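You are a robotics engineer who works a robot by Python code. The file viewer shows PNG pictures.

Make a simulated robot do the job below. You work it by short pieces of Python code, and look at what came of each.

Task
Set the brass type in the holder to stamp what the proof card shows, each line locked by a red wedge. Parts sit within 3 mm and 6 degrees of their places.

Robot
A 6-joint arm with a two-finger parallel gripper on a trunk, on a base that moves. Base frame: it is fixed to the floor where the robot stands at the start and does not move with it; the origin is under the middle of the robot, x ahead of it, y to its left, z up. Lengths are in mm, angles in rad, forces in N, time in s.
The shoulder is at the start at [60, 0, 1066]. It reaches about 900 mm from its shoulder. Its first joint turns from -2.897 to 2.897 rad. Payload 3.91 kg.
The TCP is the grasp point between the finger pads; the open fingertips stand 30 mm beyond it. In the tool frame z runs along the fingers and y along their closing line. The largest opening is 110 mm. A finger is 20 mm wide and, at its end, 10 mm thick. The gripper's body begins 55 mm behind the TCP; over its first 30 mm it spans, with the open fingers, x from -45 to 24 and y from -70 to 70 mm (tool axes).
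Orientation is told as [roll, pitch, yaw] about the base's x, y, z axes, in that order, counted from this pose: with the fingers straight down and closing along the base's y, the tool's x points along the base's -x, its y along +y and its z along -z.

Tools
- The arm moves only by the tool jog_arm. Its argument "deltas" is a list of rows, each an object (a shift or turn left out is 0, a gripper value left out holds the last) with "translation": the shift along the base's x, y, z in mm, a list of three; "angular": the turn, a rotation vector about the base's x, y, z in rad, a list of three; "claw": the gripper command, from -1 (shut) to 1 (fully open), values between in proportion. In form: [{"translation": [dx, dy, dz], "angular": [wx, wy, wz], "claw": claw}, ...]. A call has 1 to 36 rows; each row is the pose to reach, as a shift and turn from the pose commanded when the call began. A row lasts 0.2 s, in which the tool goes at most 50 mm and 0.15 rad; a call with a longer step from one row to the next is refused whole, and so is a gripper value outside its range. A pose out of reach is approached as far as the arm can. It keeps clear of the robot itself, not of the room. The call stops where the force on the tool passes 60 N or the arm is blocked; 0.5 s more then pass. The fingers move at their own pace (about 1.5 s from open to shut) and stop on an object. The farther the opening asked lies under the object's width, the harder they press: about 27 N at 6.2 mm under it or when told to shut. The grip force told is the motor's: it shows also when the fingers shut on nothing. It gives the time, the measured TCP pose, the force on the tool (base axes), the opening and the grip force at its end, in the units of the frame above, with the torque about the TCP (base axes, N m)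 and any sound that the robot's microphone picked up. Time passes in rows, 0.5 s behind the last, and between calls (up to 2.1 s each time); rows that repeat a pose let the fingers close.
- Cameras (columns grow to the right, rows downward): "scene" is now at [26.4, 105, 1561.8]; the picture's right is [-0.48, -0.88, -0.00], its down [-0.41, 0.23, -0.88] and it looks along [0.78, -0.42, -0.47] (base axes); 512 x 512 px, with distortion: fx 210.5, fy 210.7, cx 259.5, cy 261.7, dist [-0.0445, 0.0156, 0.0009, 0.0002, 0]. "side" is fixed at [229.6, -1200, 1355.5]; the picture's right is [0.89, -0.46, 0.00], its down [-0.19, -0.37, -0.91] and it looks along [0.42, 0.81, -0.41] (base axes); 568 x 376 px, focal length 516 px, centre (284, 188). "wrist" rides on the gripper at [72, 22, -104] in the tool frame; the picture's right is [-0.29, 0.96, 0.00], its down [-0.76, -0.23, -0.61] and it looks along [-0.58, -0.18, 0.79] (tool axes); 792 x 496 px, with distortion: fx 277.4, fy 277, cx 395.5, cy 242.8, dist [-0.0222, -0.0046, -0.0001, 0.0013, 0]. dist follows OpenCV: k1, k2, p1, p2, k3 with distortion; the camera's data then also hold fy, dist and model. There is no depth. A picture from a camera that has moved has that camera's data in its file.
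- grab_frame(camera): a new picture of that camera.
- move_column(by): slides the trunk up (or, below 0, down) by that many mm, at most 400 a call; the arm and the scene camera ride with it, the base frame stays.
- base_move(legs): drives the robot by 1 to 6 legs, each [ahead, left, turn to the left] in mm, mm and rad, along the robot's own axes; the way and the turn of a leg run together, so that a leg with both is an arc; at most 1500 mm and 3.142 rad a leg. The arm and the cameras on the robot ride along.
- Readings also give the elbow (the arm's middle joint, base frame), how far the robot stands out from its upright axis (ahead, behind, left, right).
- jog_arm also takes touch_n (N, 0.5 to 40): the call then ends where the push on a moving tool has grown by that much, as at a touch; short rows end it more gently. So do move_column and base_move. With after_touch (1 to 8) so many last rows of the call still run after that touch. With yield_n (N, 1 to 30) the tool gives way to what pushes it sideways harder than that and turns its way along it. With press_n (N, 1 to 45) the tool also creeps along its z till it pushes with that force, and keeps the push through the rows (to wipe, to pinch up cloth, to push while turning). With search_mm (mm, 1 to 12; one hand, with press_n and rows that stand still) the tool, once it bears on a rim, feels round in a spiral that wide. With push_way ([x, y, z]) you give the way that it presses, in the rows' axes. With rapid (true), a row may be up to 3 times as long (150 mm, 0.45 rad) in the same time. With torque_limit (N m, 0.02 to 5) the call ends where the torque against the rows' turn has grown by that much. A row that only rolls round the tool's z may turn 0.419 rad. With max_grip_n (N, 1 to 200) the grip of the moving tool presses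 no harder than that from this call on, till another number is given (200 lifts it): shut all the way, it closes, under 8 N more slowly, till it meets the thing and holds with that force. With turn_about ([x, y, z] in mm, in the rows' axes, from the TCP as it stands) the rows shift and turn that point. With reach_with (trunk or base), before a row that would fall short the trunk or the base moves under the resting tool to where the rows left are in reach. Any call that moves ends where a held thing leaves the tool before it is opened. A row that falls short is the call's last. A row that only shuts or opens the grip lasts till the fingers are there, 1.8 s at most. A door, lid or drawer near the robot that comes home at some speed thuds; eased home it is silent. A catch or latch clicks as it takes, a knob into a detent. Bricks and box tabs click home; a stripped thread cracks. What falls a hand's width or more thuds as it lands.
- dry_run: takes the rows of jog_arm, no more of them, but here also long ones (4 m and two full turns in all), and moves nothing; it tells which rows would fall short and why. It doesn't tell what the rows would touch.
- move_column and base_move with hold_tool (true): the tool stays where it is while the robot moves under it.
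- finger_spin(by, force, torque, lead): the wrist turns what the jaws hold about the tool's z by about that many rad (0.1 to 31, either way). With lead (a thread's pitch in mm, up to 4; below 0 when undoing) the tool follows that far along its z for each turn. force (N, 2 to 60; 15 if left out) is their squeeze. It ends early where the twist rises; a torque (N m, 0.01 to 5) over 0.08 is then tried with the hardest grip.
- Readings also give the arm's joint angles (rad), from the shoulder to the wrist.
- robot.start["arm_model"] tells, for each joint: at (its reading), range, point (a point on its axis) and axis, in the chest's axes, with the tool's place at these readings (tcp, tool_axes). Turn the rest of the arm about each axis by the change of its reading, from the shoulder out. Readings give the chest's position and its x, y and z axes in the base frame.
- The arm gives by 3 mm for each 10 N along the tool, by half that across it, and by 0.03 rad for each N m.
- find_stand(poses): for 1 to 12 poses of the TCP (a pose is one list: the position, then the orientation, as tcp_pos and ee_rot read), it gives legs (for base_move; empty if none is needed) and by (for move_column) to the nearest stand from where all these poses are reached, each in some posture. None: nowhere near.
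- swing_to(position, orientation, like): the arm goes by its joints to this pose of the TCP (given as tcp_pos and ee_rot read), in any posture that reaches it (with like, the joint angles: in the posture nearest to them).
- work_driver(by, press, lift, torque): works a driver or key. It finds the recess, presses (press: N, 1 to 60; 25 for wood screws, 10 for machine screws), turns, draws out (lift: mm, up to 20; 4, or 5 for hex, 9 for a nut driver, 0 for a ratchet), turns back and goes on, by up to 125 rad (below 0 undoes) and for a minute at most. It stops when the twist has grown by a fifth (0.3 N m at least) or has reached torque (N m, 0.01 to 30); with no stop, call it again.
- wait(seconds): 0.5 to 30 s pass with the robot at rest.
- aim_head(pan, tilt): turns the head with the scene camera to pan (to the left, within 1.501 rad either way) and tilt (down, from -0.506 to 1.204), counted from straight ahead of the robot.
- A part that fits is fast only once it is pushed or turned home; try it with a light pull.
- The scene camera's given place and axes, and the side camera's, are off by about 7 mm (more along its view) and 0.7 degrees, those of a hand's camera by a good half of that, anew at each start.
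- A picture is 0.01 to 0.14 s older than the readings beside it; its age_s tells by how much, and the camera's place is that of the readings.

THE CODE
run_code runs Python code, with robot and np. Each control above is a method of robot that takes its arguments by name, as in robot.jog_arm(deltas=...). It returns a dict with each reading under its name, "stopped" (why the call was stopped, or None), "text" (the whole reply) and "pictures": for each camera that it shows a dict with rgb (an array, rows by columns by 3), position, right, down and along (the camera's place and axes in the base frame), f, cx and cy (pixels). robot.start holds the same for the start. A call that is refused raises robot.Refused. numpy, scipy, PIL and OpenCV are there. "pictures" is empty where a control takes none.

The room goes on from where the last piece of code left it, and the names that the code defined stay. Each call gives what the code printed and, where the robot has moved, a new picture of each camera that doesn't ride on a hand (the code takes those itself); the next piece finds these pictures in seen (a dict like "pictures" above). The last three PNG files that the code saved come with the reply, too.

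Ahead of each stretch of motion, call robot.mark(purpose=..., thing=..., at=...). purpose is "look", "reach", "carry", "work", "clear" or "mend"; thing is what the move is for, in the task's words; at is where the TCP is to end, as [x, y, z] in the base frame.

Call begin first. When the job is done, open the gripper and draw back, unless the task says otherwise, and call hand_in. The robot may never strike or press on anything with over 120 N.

Request:
begin()

```text
The code runs in /workdir/runs/start0.
clock: 0.0
tcp_pos: [198.0, -383.3, 1134.6]
ee_rot: [0.001, 0.0, -0.001]
wrist_force: [0.4, -0.3, -0.3]
moment: [-0.04, -0.03, 0.0]
grip_width: 109.7
finger_force: 0.1
joint angles: [1.225, 0.302, 0.0, 1.429, 0.0, 1.41, -1.225]
elbow: [88.0, -74.5, 1421.9]
trunk travel left (down, up): [-506.0, 84.0]
robot x, y, heading: [1.7, -0.9, -0.002]
stands out: [296.0, 296.0, 296.0, 453.0]
chest position: [0.2, 0.1, 1067.0]
chest axes: [[1.0, 0.0, 0.0], [0.0, 1.0, 0.0003], [0.0, -0.0003, 1.0]]
head pan, tilt: [-0.501, 0.487]
at 0 s; pictures: scene, side
```

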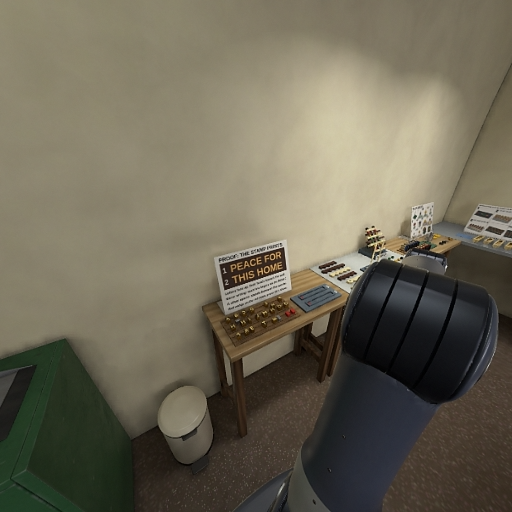

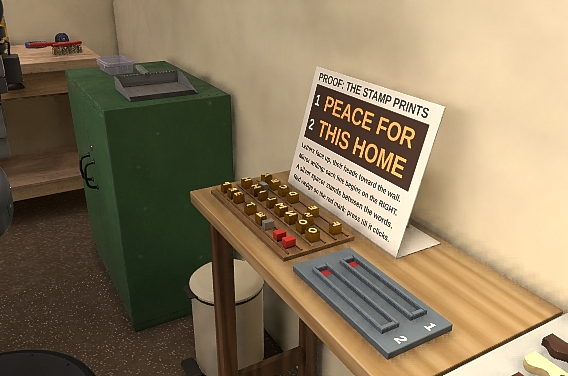

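```python
from PIL import Image
import cv2, os
print(os.getcwd())
print(robot.start.keys())
for k,v in robot.start.items():
    if k not in('pictures',): print(k, v)
for c,p in robot.start['pictures'].items():
    print(c,{k:v for k,v in p.items() if k!='rgb'})
def save(img,name,box=None,s=1):
    im=Image.fromarray(img)
    if box: im=im.crop(box)
    if s!=1: im=im.resize((int(im.width*s),int(im.height*s)),Image.LANCZOS)
    im.save(name)
P=robot.start['pictures']
save(P['side']['rgb'],'a.png',(180,50,480,370),3.5)
save(P['scene']['rgb'],'b.png',(190,220,370,380),6)
w=robot.grab_frame(camera='wrist')
print(w['pictures'].keys(), {k:v for k,v in w['pictures']['wrist'].items() if k!='rgb'})
save(w['pictures']['wrist']['rgb'],'c.png')
```

```text
/workdir/runs/start0
dict_keys(['stopped', 'text', 'clock', 'tcp_pos', 'ee_rot', 'wrist_force', 'moment', 'grip_width', 'finger_force', 'joint angles', 'elbow', 'trunk travel left (down, up)', 'robot x, y, heading', 'stands out', 'chest position', 'chest axes', 'head pan, tilt', 'pictures', 'arm_model'])
stopped None
text clock: 0.0
tcp_pos: [198.0, -383.3, 1134.6]
ee_rot: [0.001, 0.0, -0.001]
wrist_force: [0.4, -0.3, -0.3]
moment: [-0.04, -0.03, 0.0]
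grip_width: 109.7
finger_force: 0.1
joint angles: [1.225, 0.302, 0.0, 1.429, 0.0, 1.41, -1.225]
elbow: [88.0, -74.5, 1421.9]
trunk travel left (down, up): [-506.0, 84.0]
robot x, y, heading: [1.7, -0.9, -0.002]
stands out: [296.0, 296.0, 296.0, 453.0]
chest position: [0.2, 0.1, 1067.0]
chest axes: [[1.0, 0.0, 0.0], [0.0, 1.0, 0.0003], [0.0, -0.0003, 1.0]]
head pan, tilt: [-0.501, 0.487]
clock 0.0
tcp_pos [198.0, -383.3, 1134.6]
ee_rot [0.001, 0.0, -0.001]
wrist_force [0.4, -0.3, -0.3]
moment [-0.04, -0.03, 0.0]
grip_width 109.7
finger_force 0.1
joint angles [1.225, 0.302, 0.0, 1.429, 0.0, 1.41, -1.225]
elbow [88.0, -74.5, 1421.9]
trunk travel left (down, up) [-506.0, 84.0]
robot x, y, heading [1.7, -0.9, -0.002]
stands out [296.0, 296.0, 296.0, 453.0]
chest position [0.2, 0.1, 1067.0]
chest axes [[1.0, 0.0, 0.0], [0.0, 1.0, 0.0003], [0.0, -0.0003, 1.0]]
head pan, tilt [-0.501, 0.487]
arm_model {'at': [1.22522, 0.30159, 0.0, 1.42942, 0.0, 1.4104, -1.22487], 'range': [[-2.86234, 2.86234], [-1.46608, 2.05949], [0.0, 0.0], [0.03491, 2.6529], [-2.86234, 2.86234], [-2.00713, 2.00713], [-3.00197, 3.00197]], 'point': [[60.0, 0.3, -165.5], [60.0, 0.3, 0.2], [71.0, -30.2, 104.4], [87.0, -74.4, 356.7], [121.3, -169.7, 309.9], [197.7, -382.0, 273.5], [197.7, -382.0, 203.5]], 'axis': [[0.0, -0.0003, -1.0], [0.9409, 0.3388, -0.0001], [0.0, 0.0, 0.0], [0.9409, 0.3388, -0.0001], [0.3344, -0.9289, -0.1593], [0.9409, 0.3388, -0.0002], [0.0, -0.0004, -1.0]], 'slides': [False, False, False, False, False, False, False], 'tcp': [197.7, -382.0, 68.5], 'tool_axes': [[-1.0, 0.0003, 0.0], [0.0003, 1.0, -0.0004], [0.0, -0.0004, -1.0]]}
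scene {'position': array([  26.4,  105. , 1561.8]), 'right': array([-4.804e-01, -8.771e-01, -3.000e-04]), 'down': array([-0.4105,  0.2251, -0.8836]), 'along': array([ 0.775 , -0.4244, -0.4682]), 'f': 210.5, 'cx': 259.5, 'cy': 261.7, 'fy': 210.7, 'dist': array([-0.0445,  0.0156,  0.0009,  0.0002,  0.    ]), 'model': 'radial', 'age_s': 0.035}
wrist {'position': array([ 125.4, -360.3, 1239. ]), 'right': array([0.2896, 0.9571, 0.0026]), 'down': array([ 0.7587, -0.2312,  0.609 ]), 'along': array([ 0.5836, -0.1745, -0.7931]), 'f': 277.4, 'cx': 395.5, 'cy': 242.8, 'fy': 277.0, 'dist': array([-0.0222, -0.0046, -0.0001,  0.0013,  0.    ]), 'model': 'radial', 'age_s': 0.04}
side {'position': array([  229.6, -1200. ,  1355.5]), 'right': array([ 0.8857, -0.4642,  0.    ]), 'down': array([-0.1915, -0.3654, -0.9109]), 'along': array([ 0.4229,  0.8068, -0.4125]), 'f': 516.5, 'cx': 284.0, 'cy': 188.0, 'age_s': 0.109}
dict_keys(['wrist']) {'position': array([ 125.4, -360.3, 1239. ]), 'right': array([0.2896, 0.9571, 0.0026]), 'down': array([ 0.7587, -0.2312,  0.609 ]), 'along': array([ 0.5836, -0.1745, -0.7931]), 'f': 277.4, 'cx': 395.5, 'cy': 242.8, 'fy': 277.0, 'dist': array([-0.0222, -0.0046, -0.0001,  0.0013,  0.    ]), 'model': 'radial', 'age_s': 0.04}
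at 0 s; pictures: a.png, b.png, c.png
```

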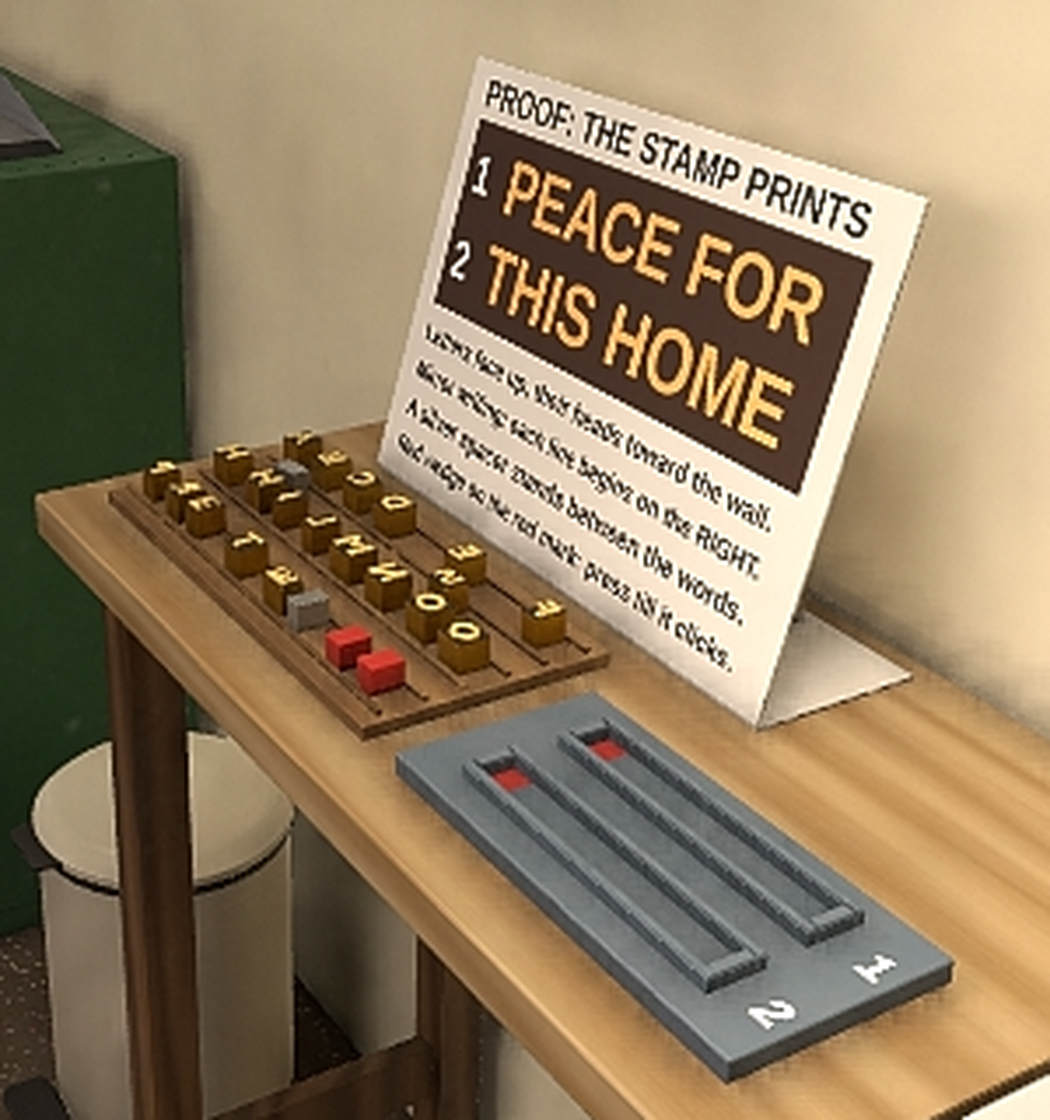

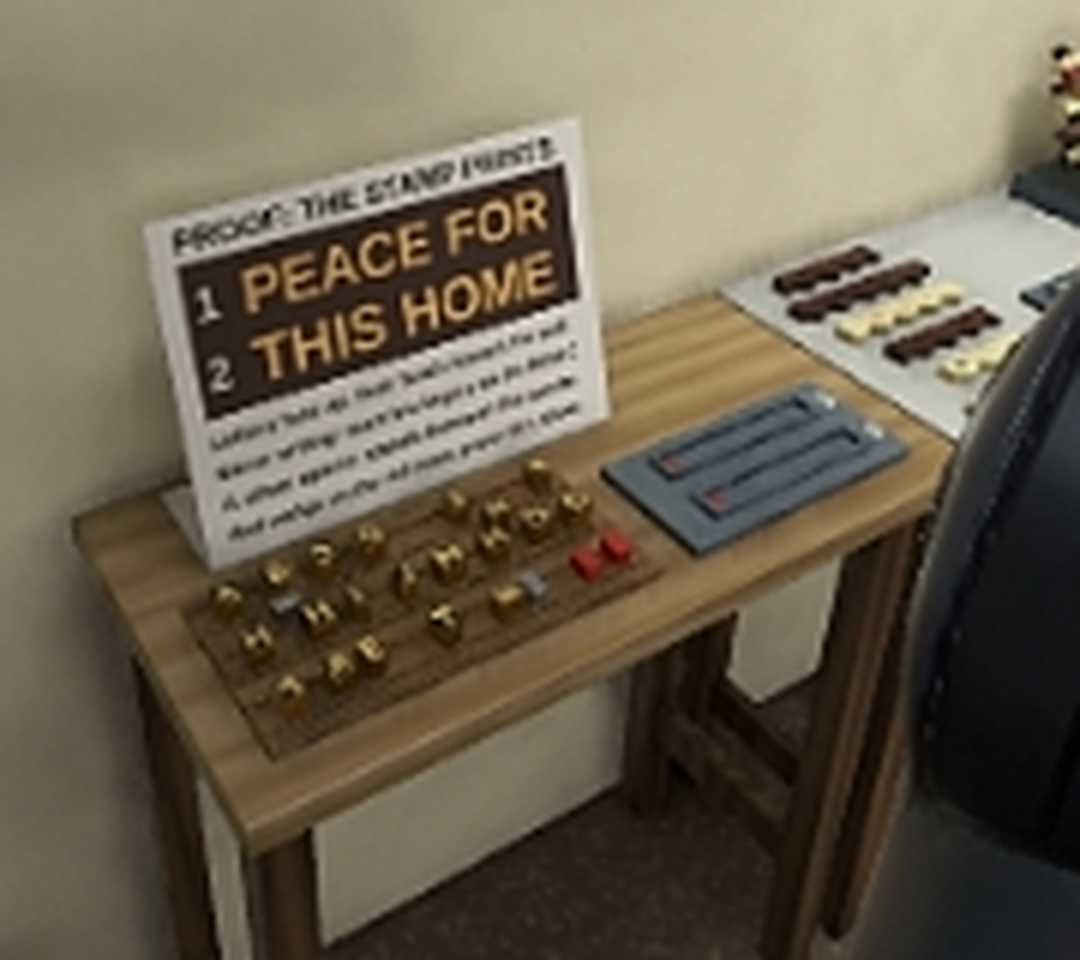

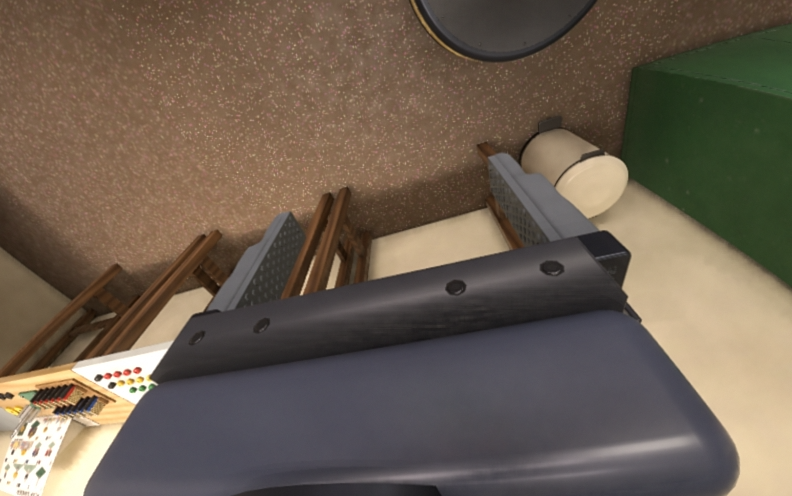

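```python
def K(p): return np.array([[p['f'],0,p['cx']],[0,p.get('fy',p['f']),p['cy']],[0,0,1.]])
def D(p): return np.array(p.get('dist',np.zeros(5)),float)
def Rm(p): return np.array([p['right'],p['down'],p['along']],float)
def ray(p,uv):
    uv=np.array(uv,float).reshape(-1,1,2)
    n=cv2.undistortPointsIter(uv,K(p),D(p),None,None,(cv2.TERM_CRITERIA_COUNT|cv2.TERM_CRITERIA_EPS,50,1e-9)).reshape(-1,2)
    d=np.c_[n,np.ones(len(n))]@Rm(p)
    return d/np.linalg.norm(d,axis=1)[:,None]
def proj(p,X):
    X=np.array(X,float).reshape(-1,3)
    c=(X-p['position'])@Rm(p).T
    uv,_=cv2.projectPoints(c,np.zeros(3),np.zeros(3),K(p),D(p))
    return uv.reshape(-1,2)
def onz(p,uv,z):
    d=ray(p,uv); t=(z-p['position'][2])/d[:,2]
    return p['position']+d*t[:,None]
def tri(obs):
    A=np.zeros((3,3));b=np.zeros(3);rs=[]
    for p,uv in obs:
        d=ray(p,uv)[0];M=np.eye(3)-np.outer(d,d);A+=M;b+=M@p['position'];rs.append((M,p['position']))
    X=np.linalg.solve(A,b)
    return X,[round(float(np.linalg.norm(M@(X-o))),1) for M,o in rs]
np.set_printoptions(precision=1,suppress=True,linewidth=160)
sa=lambda x,y:(180+x/3.5-0.5,50+y/3.5-0.5)
sb=lambda x,y:(190+x/6-0.5,220+y/6-0.5)
pairs={'tableFL':((36,497),(250,838)),'cardTL':((478,57),(145,226)),'cardTR':((930,198),(580,118)),'cardBR':((757,727),(610,418)),
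'holdFL':((397,757),(697,545)),'holdBL':((592,692),(602,467)),'holdFR':((728,1060),(908,445)),'holdBR':((951,963),(808,383)),
'red1':((606,749),(672,463)),'red2':((511,778),(714,500)),'wedge1':((349,638),(586,556)),'wedge2':((381,661),(616,541)),'trayFR':((362,728),(665,572)),'trayFL':((110,492),(275,757))}
for k,(a,b) in pairs.items():
    print(k,*tri([(P['side'],sa(*a)),(P['scene'],sb(*b))]))
```

```text
tableFL [565.7 -62.7 822.6] [4.4, 4.4]
cardTL [ 884.4 -125.1 1118.4] [8.8, 8.8]
cardTR [ 900.5 -542.8 1119.8] [10.1, 10.1]
cardBR [ 821.8 -546.9  832.3] [10.6, 10.6]
holdFL [ 626.3 -494.6  841.5] [11.2, 11.2]
holdBL [ 753.1 -486.9  841.5] [10.4, 10.4]
holdFR [ 637.3 -757.8  843.4] [11.4, 11.4]
holdBR [ 764.4 -752.   840.6] [10.9, 10.9]
red1 [ 723.2 -543.8  845.1] [10.3, 10.3]
red2 [ 664.5 -543.9  844.6] [9.8, 9.8]
wedge1 [ 648.5 -394.3  856.5] [10.0, 10.0]
wedge2 [ 651.7 -426.6  856.8] [9.7, 9.7]
trayFR [ 622.8 -456.4  835.8] [7.4, 7.4]
trayFL [ 608.7 -100.2  833.6] [5.6, 5.6]
at 0 s; pictures: none, as the robot has not moved
```

```python
poses=[[x,y,z,0,0,np.pi/2] for x,y,z in [(640,-120,865),(770,-120,865),(770,-450,865),(640,-420,865),(730,-740,865),(660,-740,865),(770,-120,950),(730,-740,1000)]]
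r=robot.find_stand(poses=poses); print(r['text'])
```

```text
legs: [[300.0, -375.0, 0.0]]
by: 0.0
at 0 s; pictures: scene, side
```

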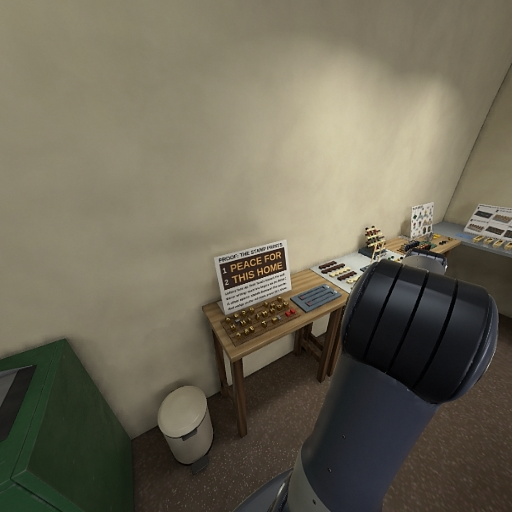

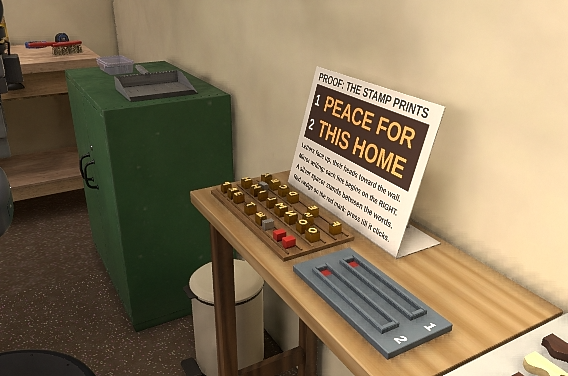

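```python
t0=np.array(robot.start['tcp_pos'])
for B in [(200,-420)]:
    rows=[]
    for x,y,z in [(730,-740,1000),(730,-740,865),(660,-740,865),(640,-420,865),(770,-450,865),(770,-120,865),(770,-120,950),(640,-120,865)]:
        rows.append({'translation':list(np.array([x-B[0],y-B[1],z])-t0),'angular':[0,0,np.pi/2]})
    print(robot.dry_run(deltas=rows)['text'])
```

```text
every row is in reach
at 0 s; pictures: scene, side
```

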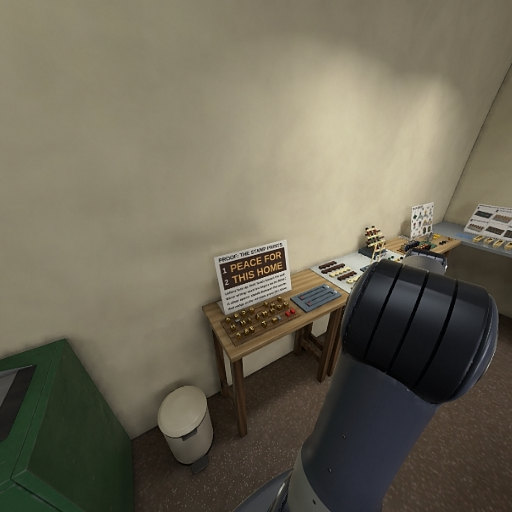

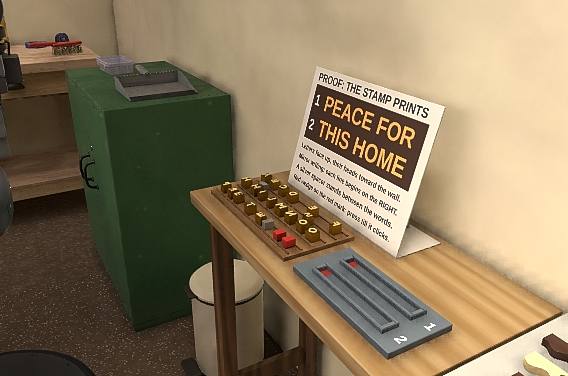

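```python
robot.mark(purpose='reach',thing='brass type on the table',at=[396,-803,1135])
r=robot.base_move(legs=[[198,-420,0.002]]); print(r['text'])
r=robot.aim_head(pan=0.0,tilt=0.9); print(r['text'])
```

```text
clock: 2.8
tcp_pos: [399.9, -797.4, 1134.1]
ee_rot: [-0.001, 0.0, 0.007]
wrist_force: [0.3, -0.3, -1.2]
moment: [0.0, -0.01, 0.0]
grip_width: 109.7
finger_force: 0.0
joint angles: [1.225, 0.302, 0.0, 1.428, 0.0, 1.412, -1.225]
elbow: [288.9, -491.4, 1425.3]
trunk travel left (down, up): [-506.0, 84.0]
robot x, y, heading: [201.4, -414.9, 0.004]
stands out: [296.0, 296.0, 296.0, 452.0]
chest position: [200.9, -416.7, 1065.9]
chest axes: [[1.0, 0.0064, 0.0002], [-0.0064, 1.0, -0.0001], [-0.0002, 0.0001, 1.0]]
head pan, tilt: [-0.501, 0.487]
clock: 4.2
tcp_pos: [400.1, -797.8, 1133.8]
ee_rot: [-0.001, 0.001, 0.007]
wrist_force: [1.4, -0.2, 0.4]
moment: [0.02, 0.02, 0.03]
grip_width: 109.7
finger_force: 0.0
joint angles: [1.225, 0.302, 0.0, 1.428, 0.0, 1.412, -1.225]
elbow: [288.9, -491.4, 1425.3]
trunk travel left (down, up): [-506.0, 84.0]
robot x, y, heading: [201.4, -414.8, 0.004]
stands out: [296.0, 296.0, 296.0, 453.0]
chest position: [201.1, -417.0, 1065.9]
chest axes: [[1.0, 0.0063, 0.0], [-0.0063, 1.0, 0.0003], [0.0, -0.0003, 1.0]]
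head pan, tilt: [0.002, 0.901]
at 4 s; pictures: scene, side
```

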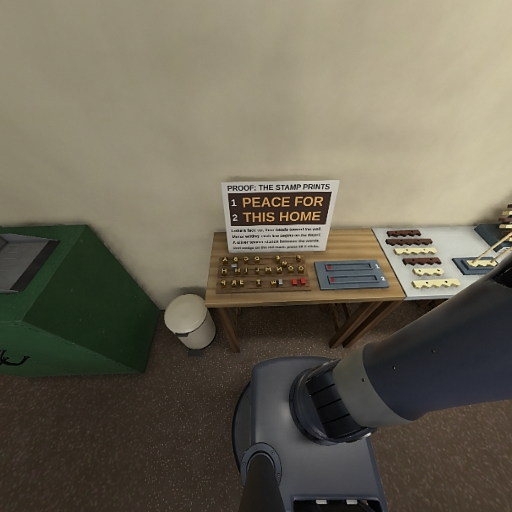

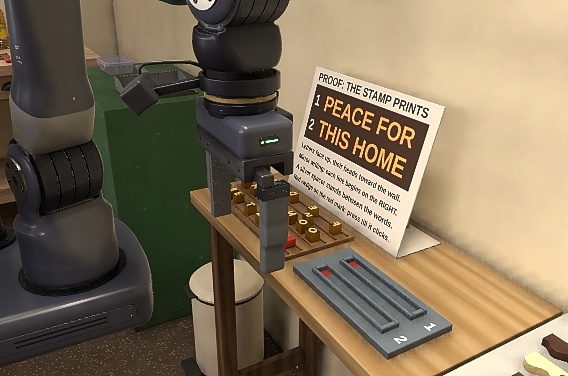

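```python
S1=dict(seen)
save(S1['scene']['rgb'],'a.png',(200,170,410,310),5)
print({k:v for k,v in S1['scene'].items() if k!='rgb'})
# average several frames against grain
def avgframe(cam,n=6):
    fr=[robot.grab_frame(camera=cam)['pictures'][cam] for i in range(n)]
    p=dict(fr[-1]); p['rgb']=np.clip(np.mean([f['rgb'].astype(float) for f in fr],0)+.5,0,255).astype(np.uint8)
    print([np.abs(f['rgb'].astype(float)-fr[0]['rgb']).mean().round(2) for f in fr],[f['position'] for f in fr])
    return p
q=avgframe('scene',4)
save(q['rgb'],'b.png',(210,245,320,300),9)
```

```text
{'position': array([ 220.9, -263.7, 1524.2]), 'right': array([ 0., -1., -0.]), 'down': array([-0.8, -0. , -0.6]), 'along': array([ 0.6,  0. , -0.8]), 'f': 210.5, 'cx': 259.5, 'cy': 261.7, 'fy': 210.7, 'dist': array([-0.,  0.,  0.,  0.,  0.]), 'model': 'radial', 'age_s': 0.033}
[np.float64(0.0), np.float64(0.8), np.float64(0.8), np.float64(0.8)] [array([ 220.9, -263.7, 1524.2]), array([ 220.9, -263.7, 1524.2]), array([ 220.9, -263.7, 1524.2]), array([ 220.9, -263.7, 1524.2])]
at 4 s; pictures: a.png, b.png
```

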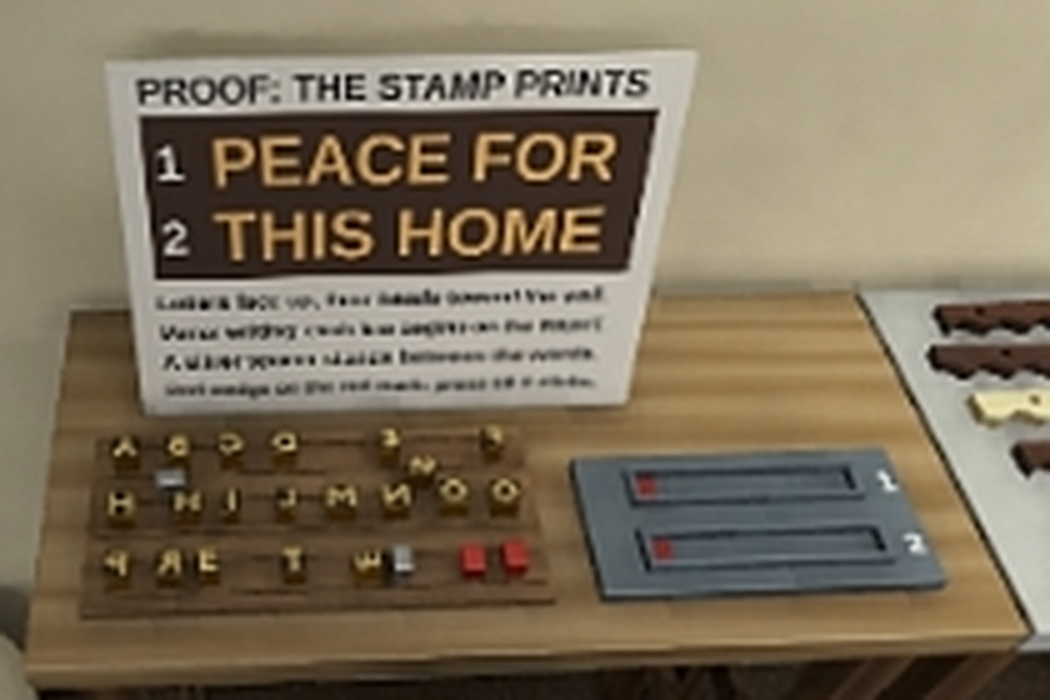

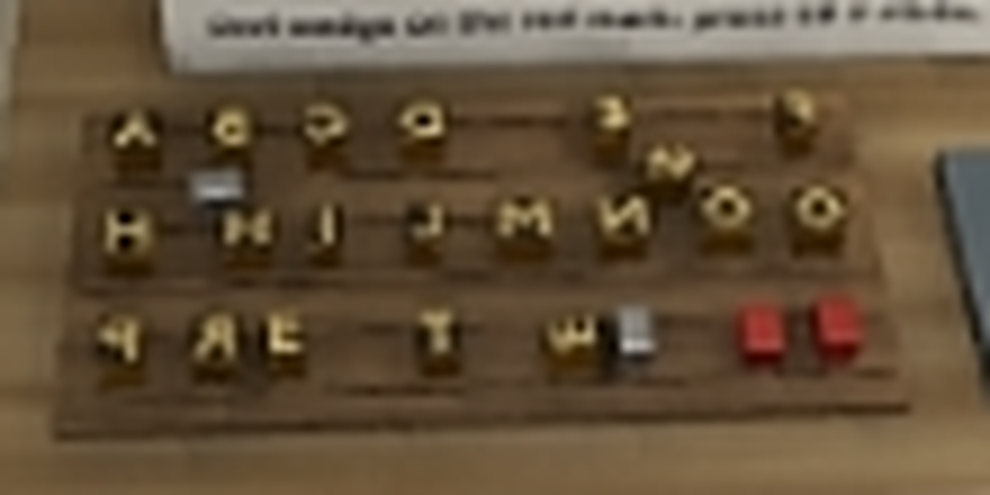

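```python
from scipy.spatial.transform import Rotation as Rot
np.set_printoptions(precision=2,suppress=True,linewidth=160)
R0=np.diag([-1.,1,-1])
def Rof(e): return Rot.from_euler('xyz',e).as_matrix()
def Ryaw(a): return Rot.from_euler('z',a).as_matrix()
last=r
cmd={'p':np.array(r['tcp_pos'],float),'R':Rof(r['ee_rot']),'c':1.0}
def clawof(w): return float(np.clip(w/55.-1,-1,1))
LOG=[]
def brief(r):
    print('t',r['clock'],'tcp',r['tcp_pos'],'rot',r['ee_rot'],'F',r['wrist_force'],'M',r['moment'],'w',r['grip_width'],r['finger_force'],'stop:',r['stopped'])
    known=('clock','tcp_pos','ee_rot','wrist_force','moment','grip_width','finger_force','joint angles','elbow','trunk travel','robot x','stands out','chest','head pan')
    for l in r['text'].split('\n'):
        if not l.startswith(known): print('   >',l)
def send(poses,**kw):
    """poses: list of (p,R,claw) absolute"""
    global last
    rows=[]
    for p,R,c in poses:
        rows.append({'translation':[float(v) for v in (np.array(p)-cmd['p'])],'angular':[float(v) for v in Rot.from_matrix(R@cmd['R'].T).as_rotvec()],'claw':float(c)})
    r=robot.jog_arm(deltas=rows,**kw); last=r
    if r['stopped']:
        cmd['p']=np.array(r['tcp_pos'],float); cmd['R']=poses[-1][1]
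    else:
        cmd['p']=np.array(poses[-1][0],float); cmd['R']=poses[-1][1]
    cmd['c']=poses[-1][2]
    LOG.append((dict(cmd),{k:v for k,v in r.items() if k!='pictures'}))
    brief(r); return r
def ease(s): return s*s*(3-2*s)*0.6+0.4*s
def line(p1,R1,c1=None,v=40.,w=0.12,p0=None,R0_=None,c0=None,nmin=1):
    p0=cmd['p'] if p0 is None else np.array(p0,float); Ra=cmd['R'] if R0_ is None else R0_; c0=cmd['c'] if c0 is None else c0
    c1=c0 if c1 is None else c1; p1=np.array(p1,float)
    rv=Rot.from_matrix(R1@Ra.T).as_rotvec()
    n=int(max(nmin,np.ceil(1.3*np.linalg.norm(p1-p0)/v),np.ceil(1.3*np.linalg.norm(rv)/w)))
    out=[]
    for i in range(1,n+1):
        s=ease(i/n); out.append((p0+(p1-p0)*s,Rot.from_rotvec(rv*s).as_matrix()@Ra,c0+(c1-c0)*s))
    return out
SH=[]
def shot(n=3):
    fr=[robot.grab_frame(camera='wrist') for i in range(n)]
    p=dict(fr[-1]['pictures']['wrist']); p['rgb']=np.clip(np.mean([f['pictures']['wrist']['rgb'].astype(float) for f in fr],0)+.5,0,255).astype(np.uint8)
    p['tcp']=np.array(last['tcp_pos'],float); p['rot']=np.array(last['ee_rot'],float); p['w']=last['grip_width']; p['cmd']=dict(cmd)
    SH.append(p); print('shot',len(SH)-1,p['position']); return p
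RY=Ryaw(np.pi/2)
robot.mark(purpose='reach',thing='brass type P (passing over the holder)',at=[690,-715,1000])
r=send(line([690,-715,1000],RY,clawof(42),v=45,w=0.14))
p=shot(); save(p['rgb'],'a.png',None,1.6)
```

```text
t 8.4 tcp [691.2, -714.5, 1000.1] rot [0.002, -0.001, 1.569] F [0.6, -0.5, -0.8] M [0.01, 0.04, 0.01] w 42.1 0.0 stop: None
   > joints allow a turn about the tool's z of: [5.061, -0.698]
shot 0 [ 670.9 -786.8 1103.8]
at 8 s; pictures: scene, side, a.png
```

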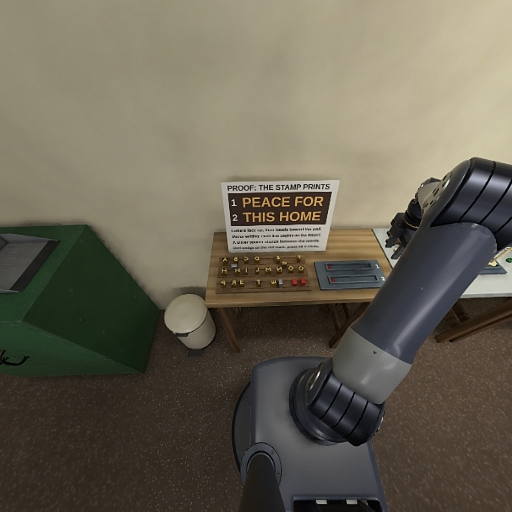

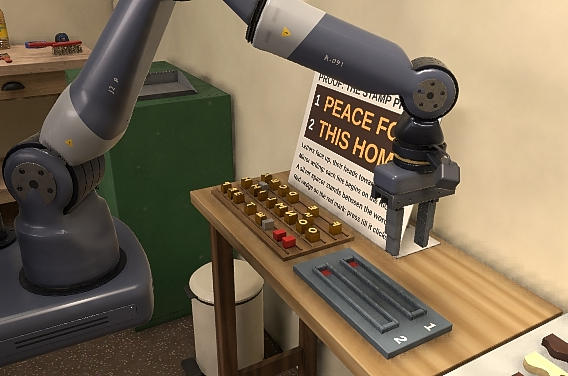

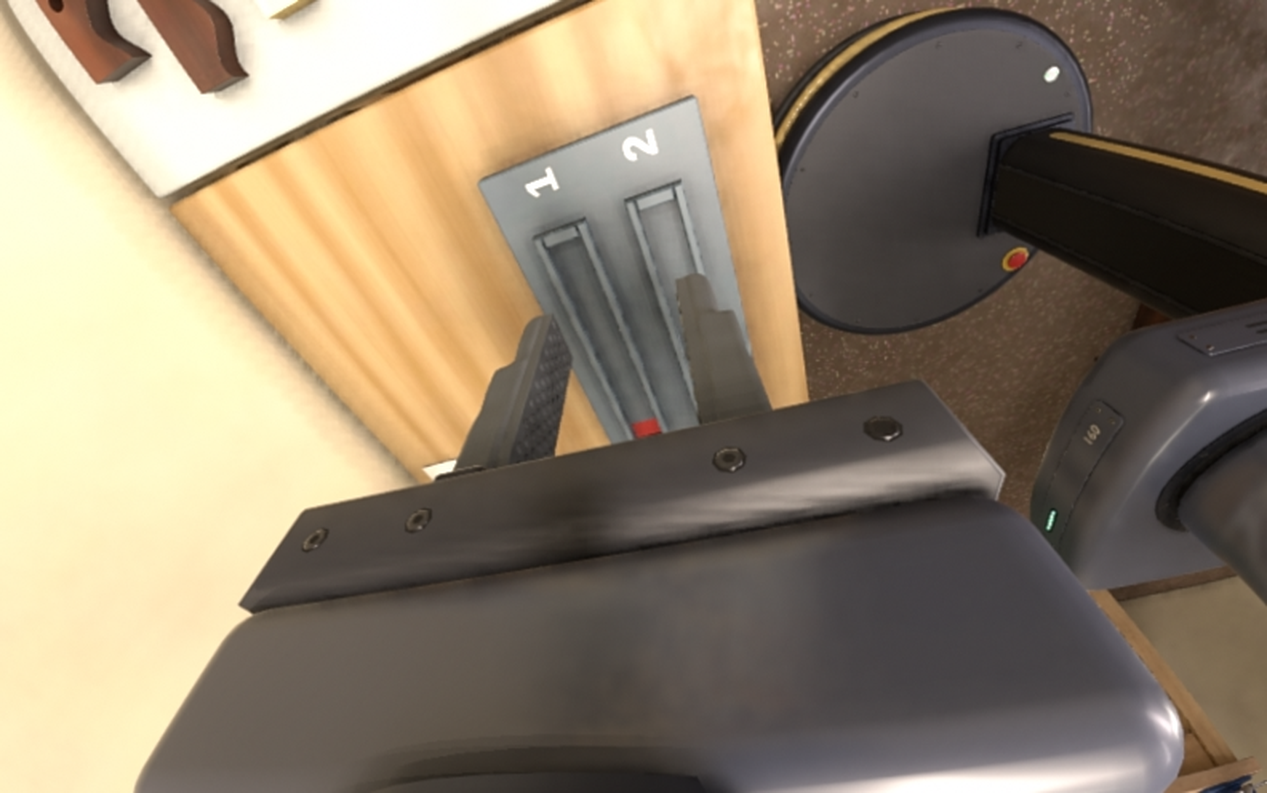

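```python
robot.mark(purpose='reach',thing='brass type P (passing over the holder and the tray)',at=[690,-250,925])
r=send(line([690,-600,935],RY,v=45)); p1=shot()
r=send(line([690,-470,925],RY,v=45)); p2=shot()
r=send(line([690,-360,925],RY,v=45)); p3=shot()
r=send(line([690,-250,925],RY,v=45)); p4=shot()
def sheet(ims,name,box=(150,0,650,320),s=2,cols=2):
    t=[Image.fromarray(i).crop(box) for i in ims]; t=[i.resize((int(i.width*s),int(i.height*s)),Image.LANCZOS) for i in t]
    W,H=t[0].size; o=Image.new('RGB',(W*min(cols,len(t)),H*((len(t)+cols-1)//cols)))
    for k,i in enumerate(t): o.paste(i,((k%cols)*W,(k//cols)*H))
    o.save(name)
sheet([p1['rgb'],p2['rgb']],'a.png',cols=1); sheet([p3['rgb'],p4['rgb']],'b.png',cols=1)
```

```text
t 9.7 tcp [691.4, -599.5, 936.0] rot [0.003, -0.002, 1.567] F [0.2, 0.1, 0.4] M [0.01, 0.01, 0.05] w 42.1 0.0 stop: None
   > joints allow a turn about the tool's z of: [4.887, -1.047]
shot 1 [ 670.  -670.8 1039.8]
t 10.9 tcp [690.5, -469.9, 926.3] rot [0.003, 0.0, 1.567] F [0.0, 0.3, -0.1] M [0.01, 0.0, -0.03] w 42.1 0.0 stop: None
   > joints allow a turn about the tool's z of: [4.712, -1.222]
shot 2 [ 670.1 -540.5 1029.5]
t 12.6 tcp [692.5, -359.4, 924.9] rot [0.001, -0.001, 1.569] F [0.1, 0.6, -0.3] M [-0.01, 0.02, -0.01] w 42.1 0.0 stop: None
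   > joints allow a turn about the tool's z of: [4.363, -1.571]
shot 3 [ 669.7 -430.3 1030.4]
t 13.8 tcp [690.5, -249.3, 925.9] rot [0.001, 0.001, 1.569] F [-0.3, 0.9, -0.2] M [0.0, -0.03, 0.0] w 42.1 0.0 stop: None
   > joints allow a turn about the tool's z of: [4.189, -1.745]
shot 4 [ 669.6 -322.5 1030.3]
at 14 s; pictures: scene, side, a.png, b.png
```

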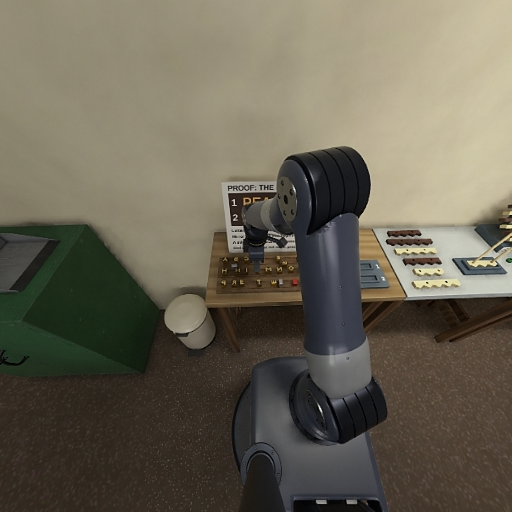

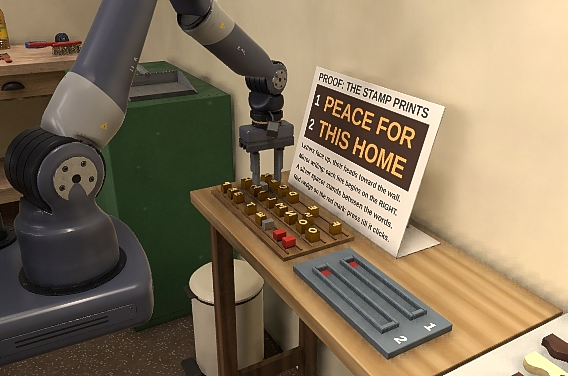

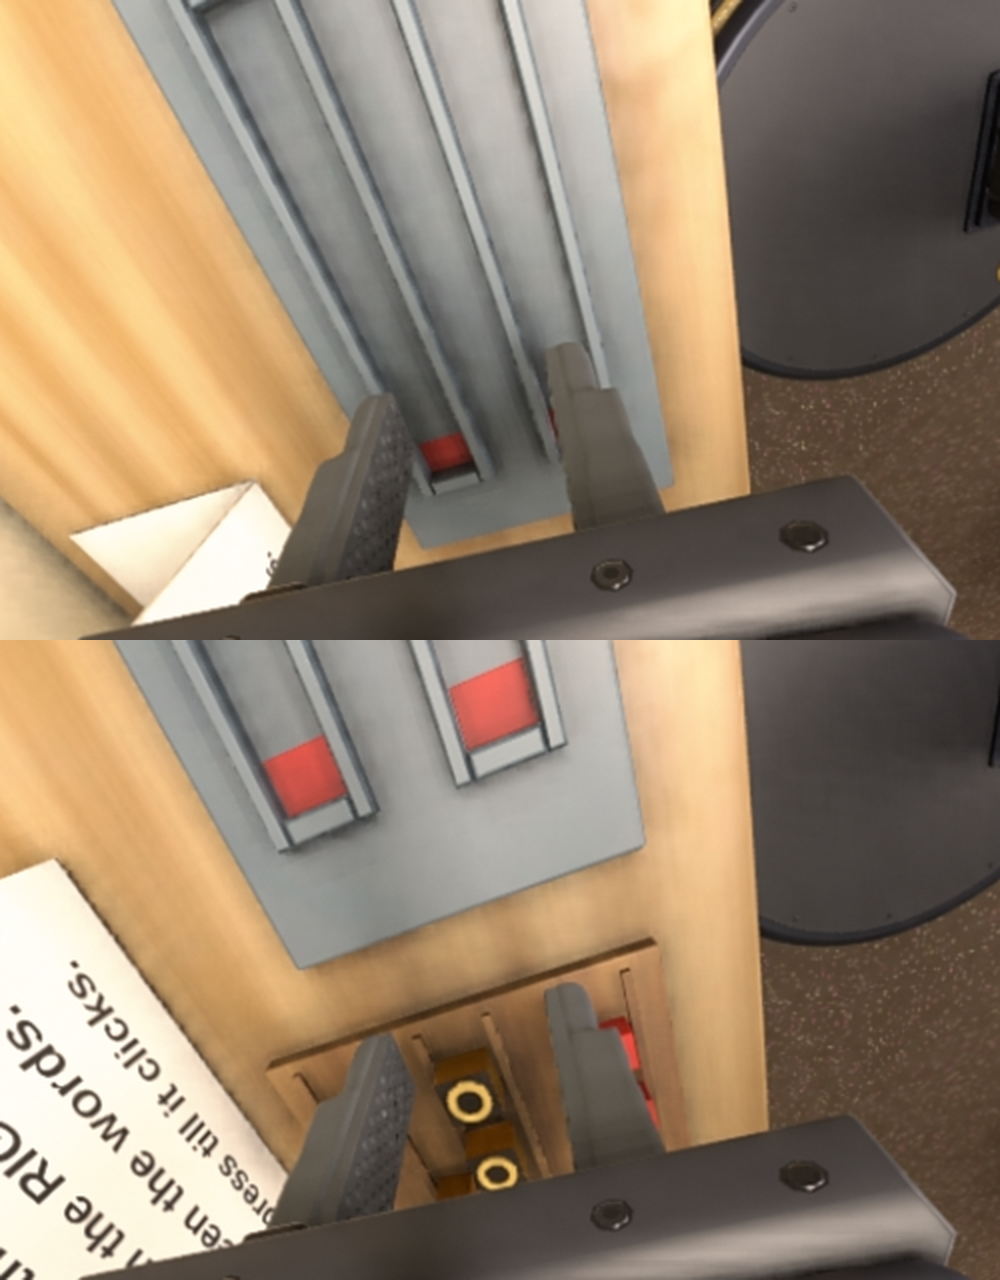

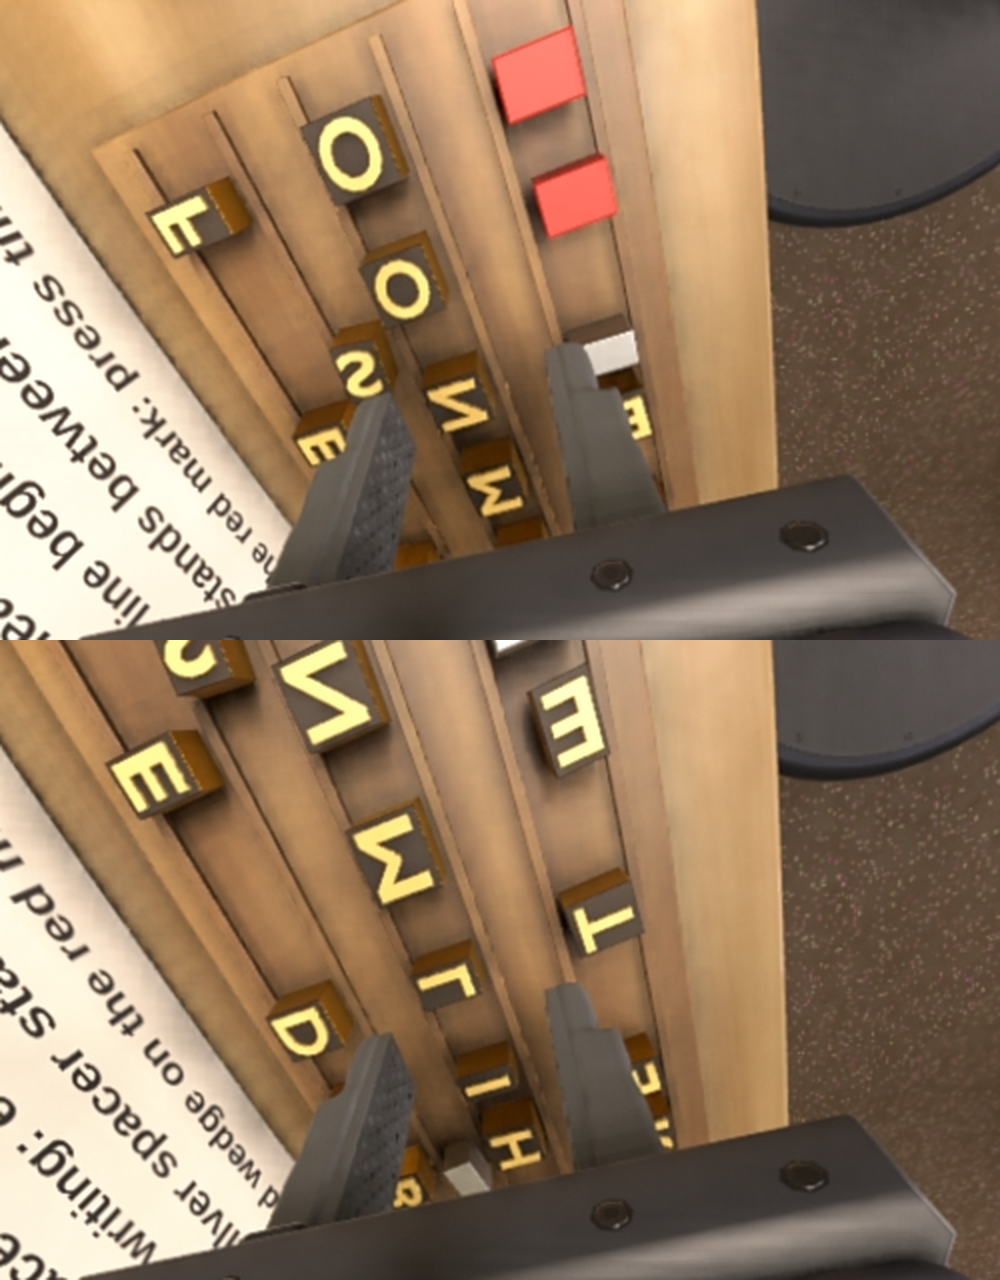

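```python
robot.mark(purpose='reach',thing='brass type P',at=[680,-135,920])
r=send(line([680,-135,920],RY,v=45)); p5=shot()
sheet([p5['rgb']],'a.png',cols=1,s=2.4)
def ortho(p,z,xr,yr,s=4,interp=cv2.INTER_CUBIC):
    """top view as the robot sees it: +x up, +y left; s px per mm"""
    xs=xr[1]-(np.arange(int((xr[1]-xr[0])*s))+.5)/s; ys=yr[1]-(np.arange(int((yr[1]-yr[0])*s))+.5)/s
    Y,X=np.meshgrid(ys,xs); Pw=np.stack([X,Y,np.full_like(X,z)],-1).reshape(-1,3)
    c=(Pw-p['position'])@Rm(p).T
    xn,yn=c[:,0]/c[:,2],c[:,1]/c[:,2]; k1,k2,p1_,p2_,k3=D(p); r2=xn*xn+yn*yn; f=1+k1*r2+k2*r2*r2
    u=(xn*f+2*p1_*xn*yn+p2_*(r2+2*xn*xn))*p['f']+p['cx']; v=(yn*f+p1_*(r2+2*yn*yn)+2*p2_*xn*yn)*p.get('fy',p['f'])+p['cy']
    bad=(c[:,2]<1)|(r2>4); u[bad]=-10; v[bad]=-10
    return cv2.remap(p['rgb'],u.reshape(X.shape).astype(np.float32),v.reshape(X.shape).astype(np.float32),interp)
def grid(im,xr,yr,s,step=20,col=(0,255,255)):
    im=im.copy()
    for x in range(int(np.ceil(xr[0]/step))*step,int(xr[1])+1,step):
        v=int(round((xr[1]-x)*s-.5)); cv2.line(im,(0,v),(12,v),col,1); cv2.putText(im,str(x),(14,v+4),0,0.4,col,1)
        for y in range(int(np.ceil(yr[0]/step))*step,int(yr[1])+1,step):
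            u=int(round((yr[1]-y)*s-.5)); cv2.drawMarker(im,(u,v),col,cv2.MARKER_CROSS,5,1)
    for y in range(int(np.ceil(yr[0]/step))*step,int(yr[1])+1,step):
        u=int(round((yr[1]-y)*s-.5)); cv2.putText(im,str(y),(u-16,12),0,0.4,col,1)
    return im
xr,yr=(600,800),(-480,-80)
ims=[grid(ortho(SH[i],857,xr,yr,3),xr,yr,3) for i in (3,4,5)]
Image.fromarray(np.vstack(ims)).save('b.png')
```

```text
t 15.1 tcp [681.4, -134.0, 920.6] rot [0.003, 0.001, 1.569] F [-0.1, 0.0, 0.4] M [0.01, 0.01, -0.04] w 42.1 0.1 stop: None
   > joints allow a turn about the tool's z of: [3.84, -1.92]
shot 5 [ 660.2 -205.1 1023.8]
at 15 s; pictures: scene, side, a.png, b.png
```

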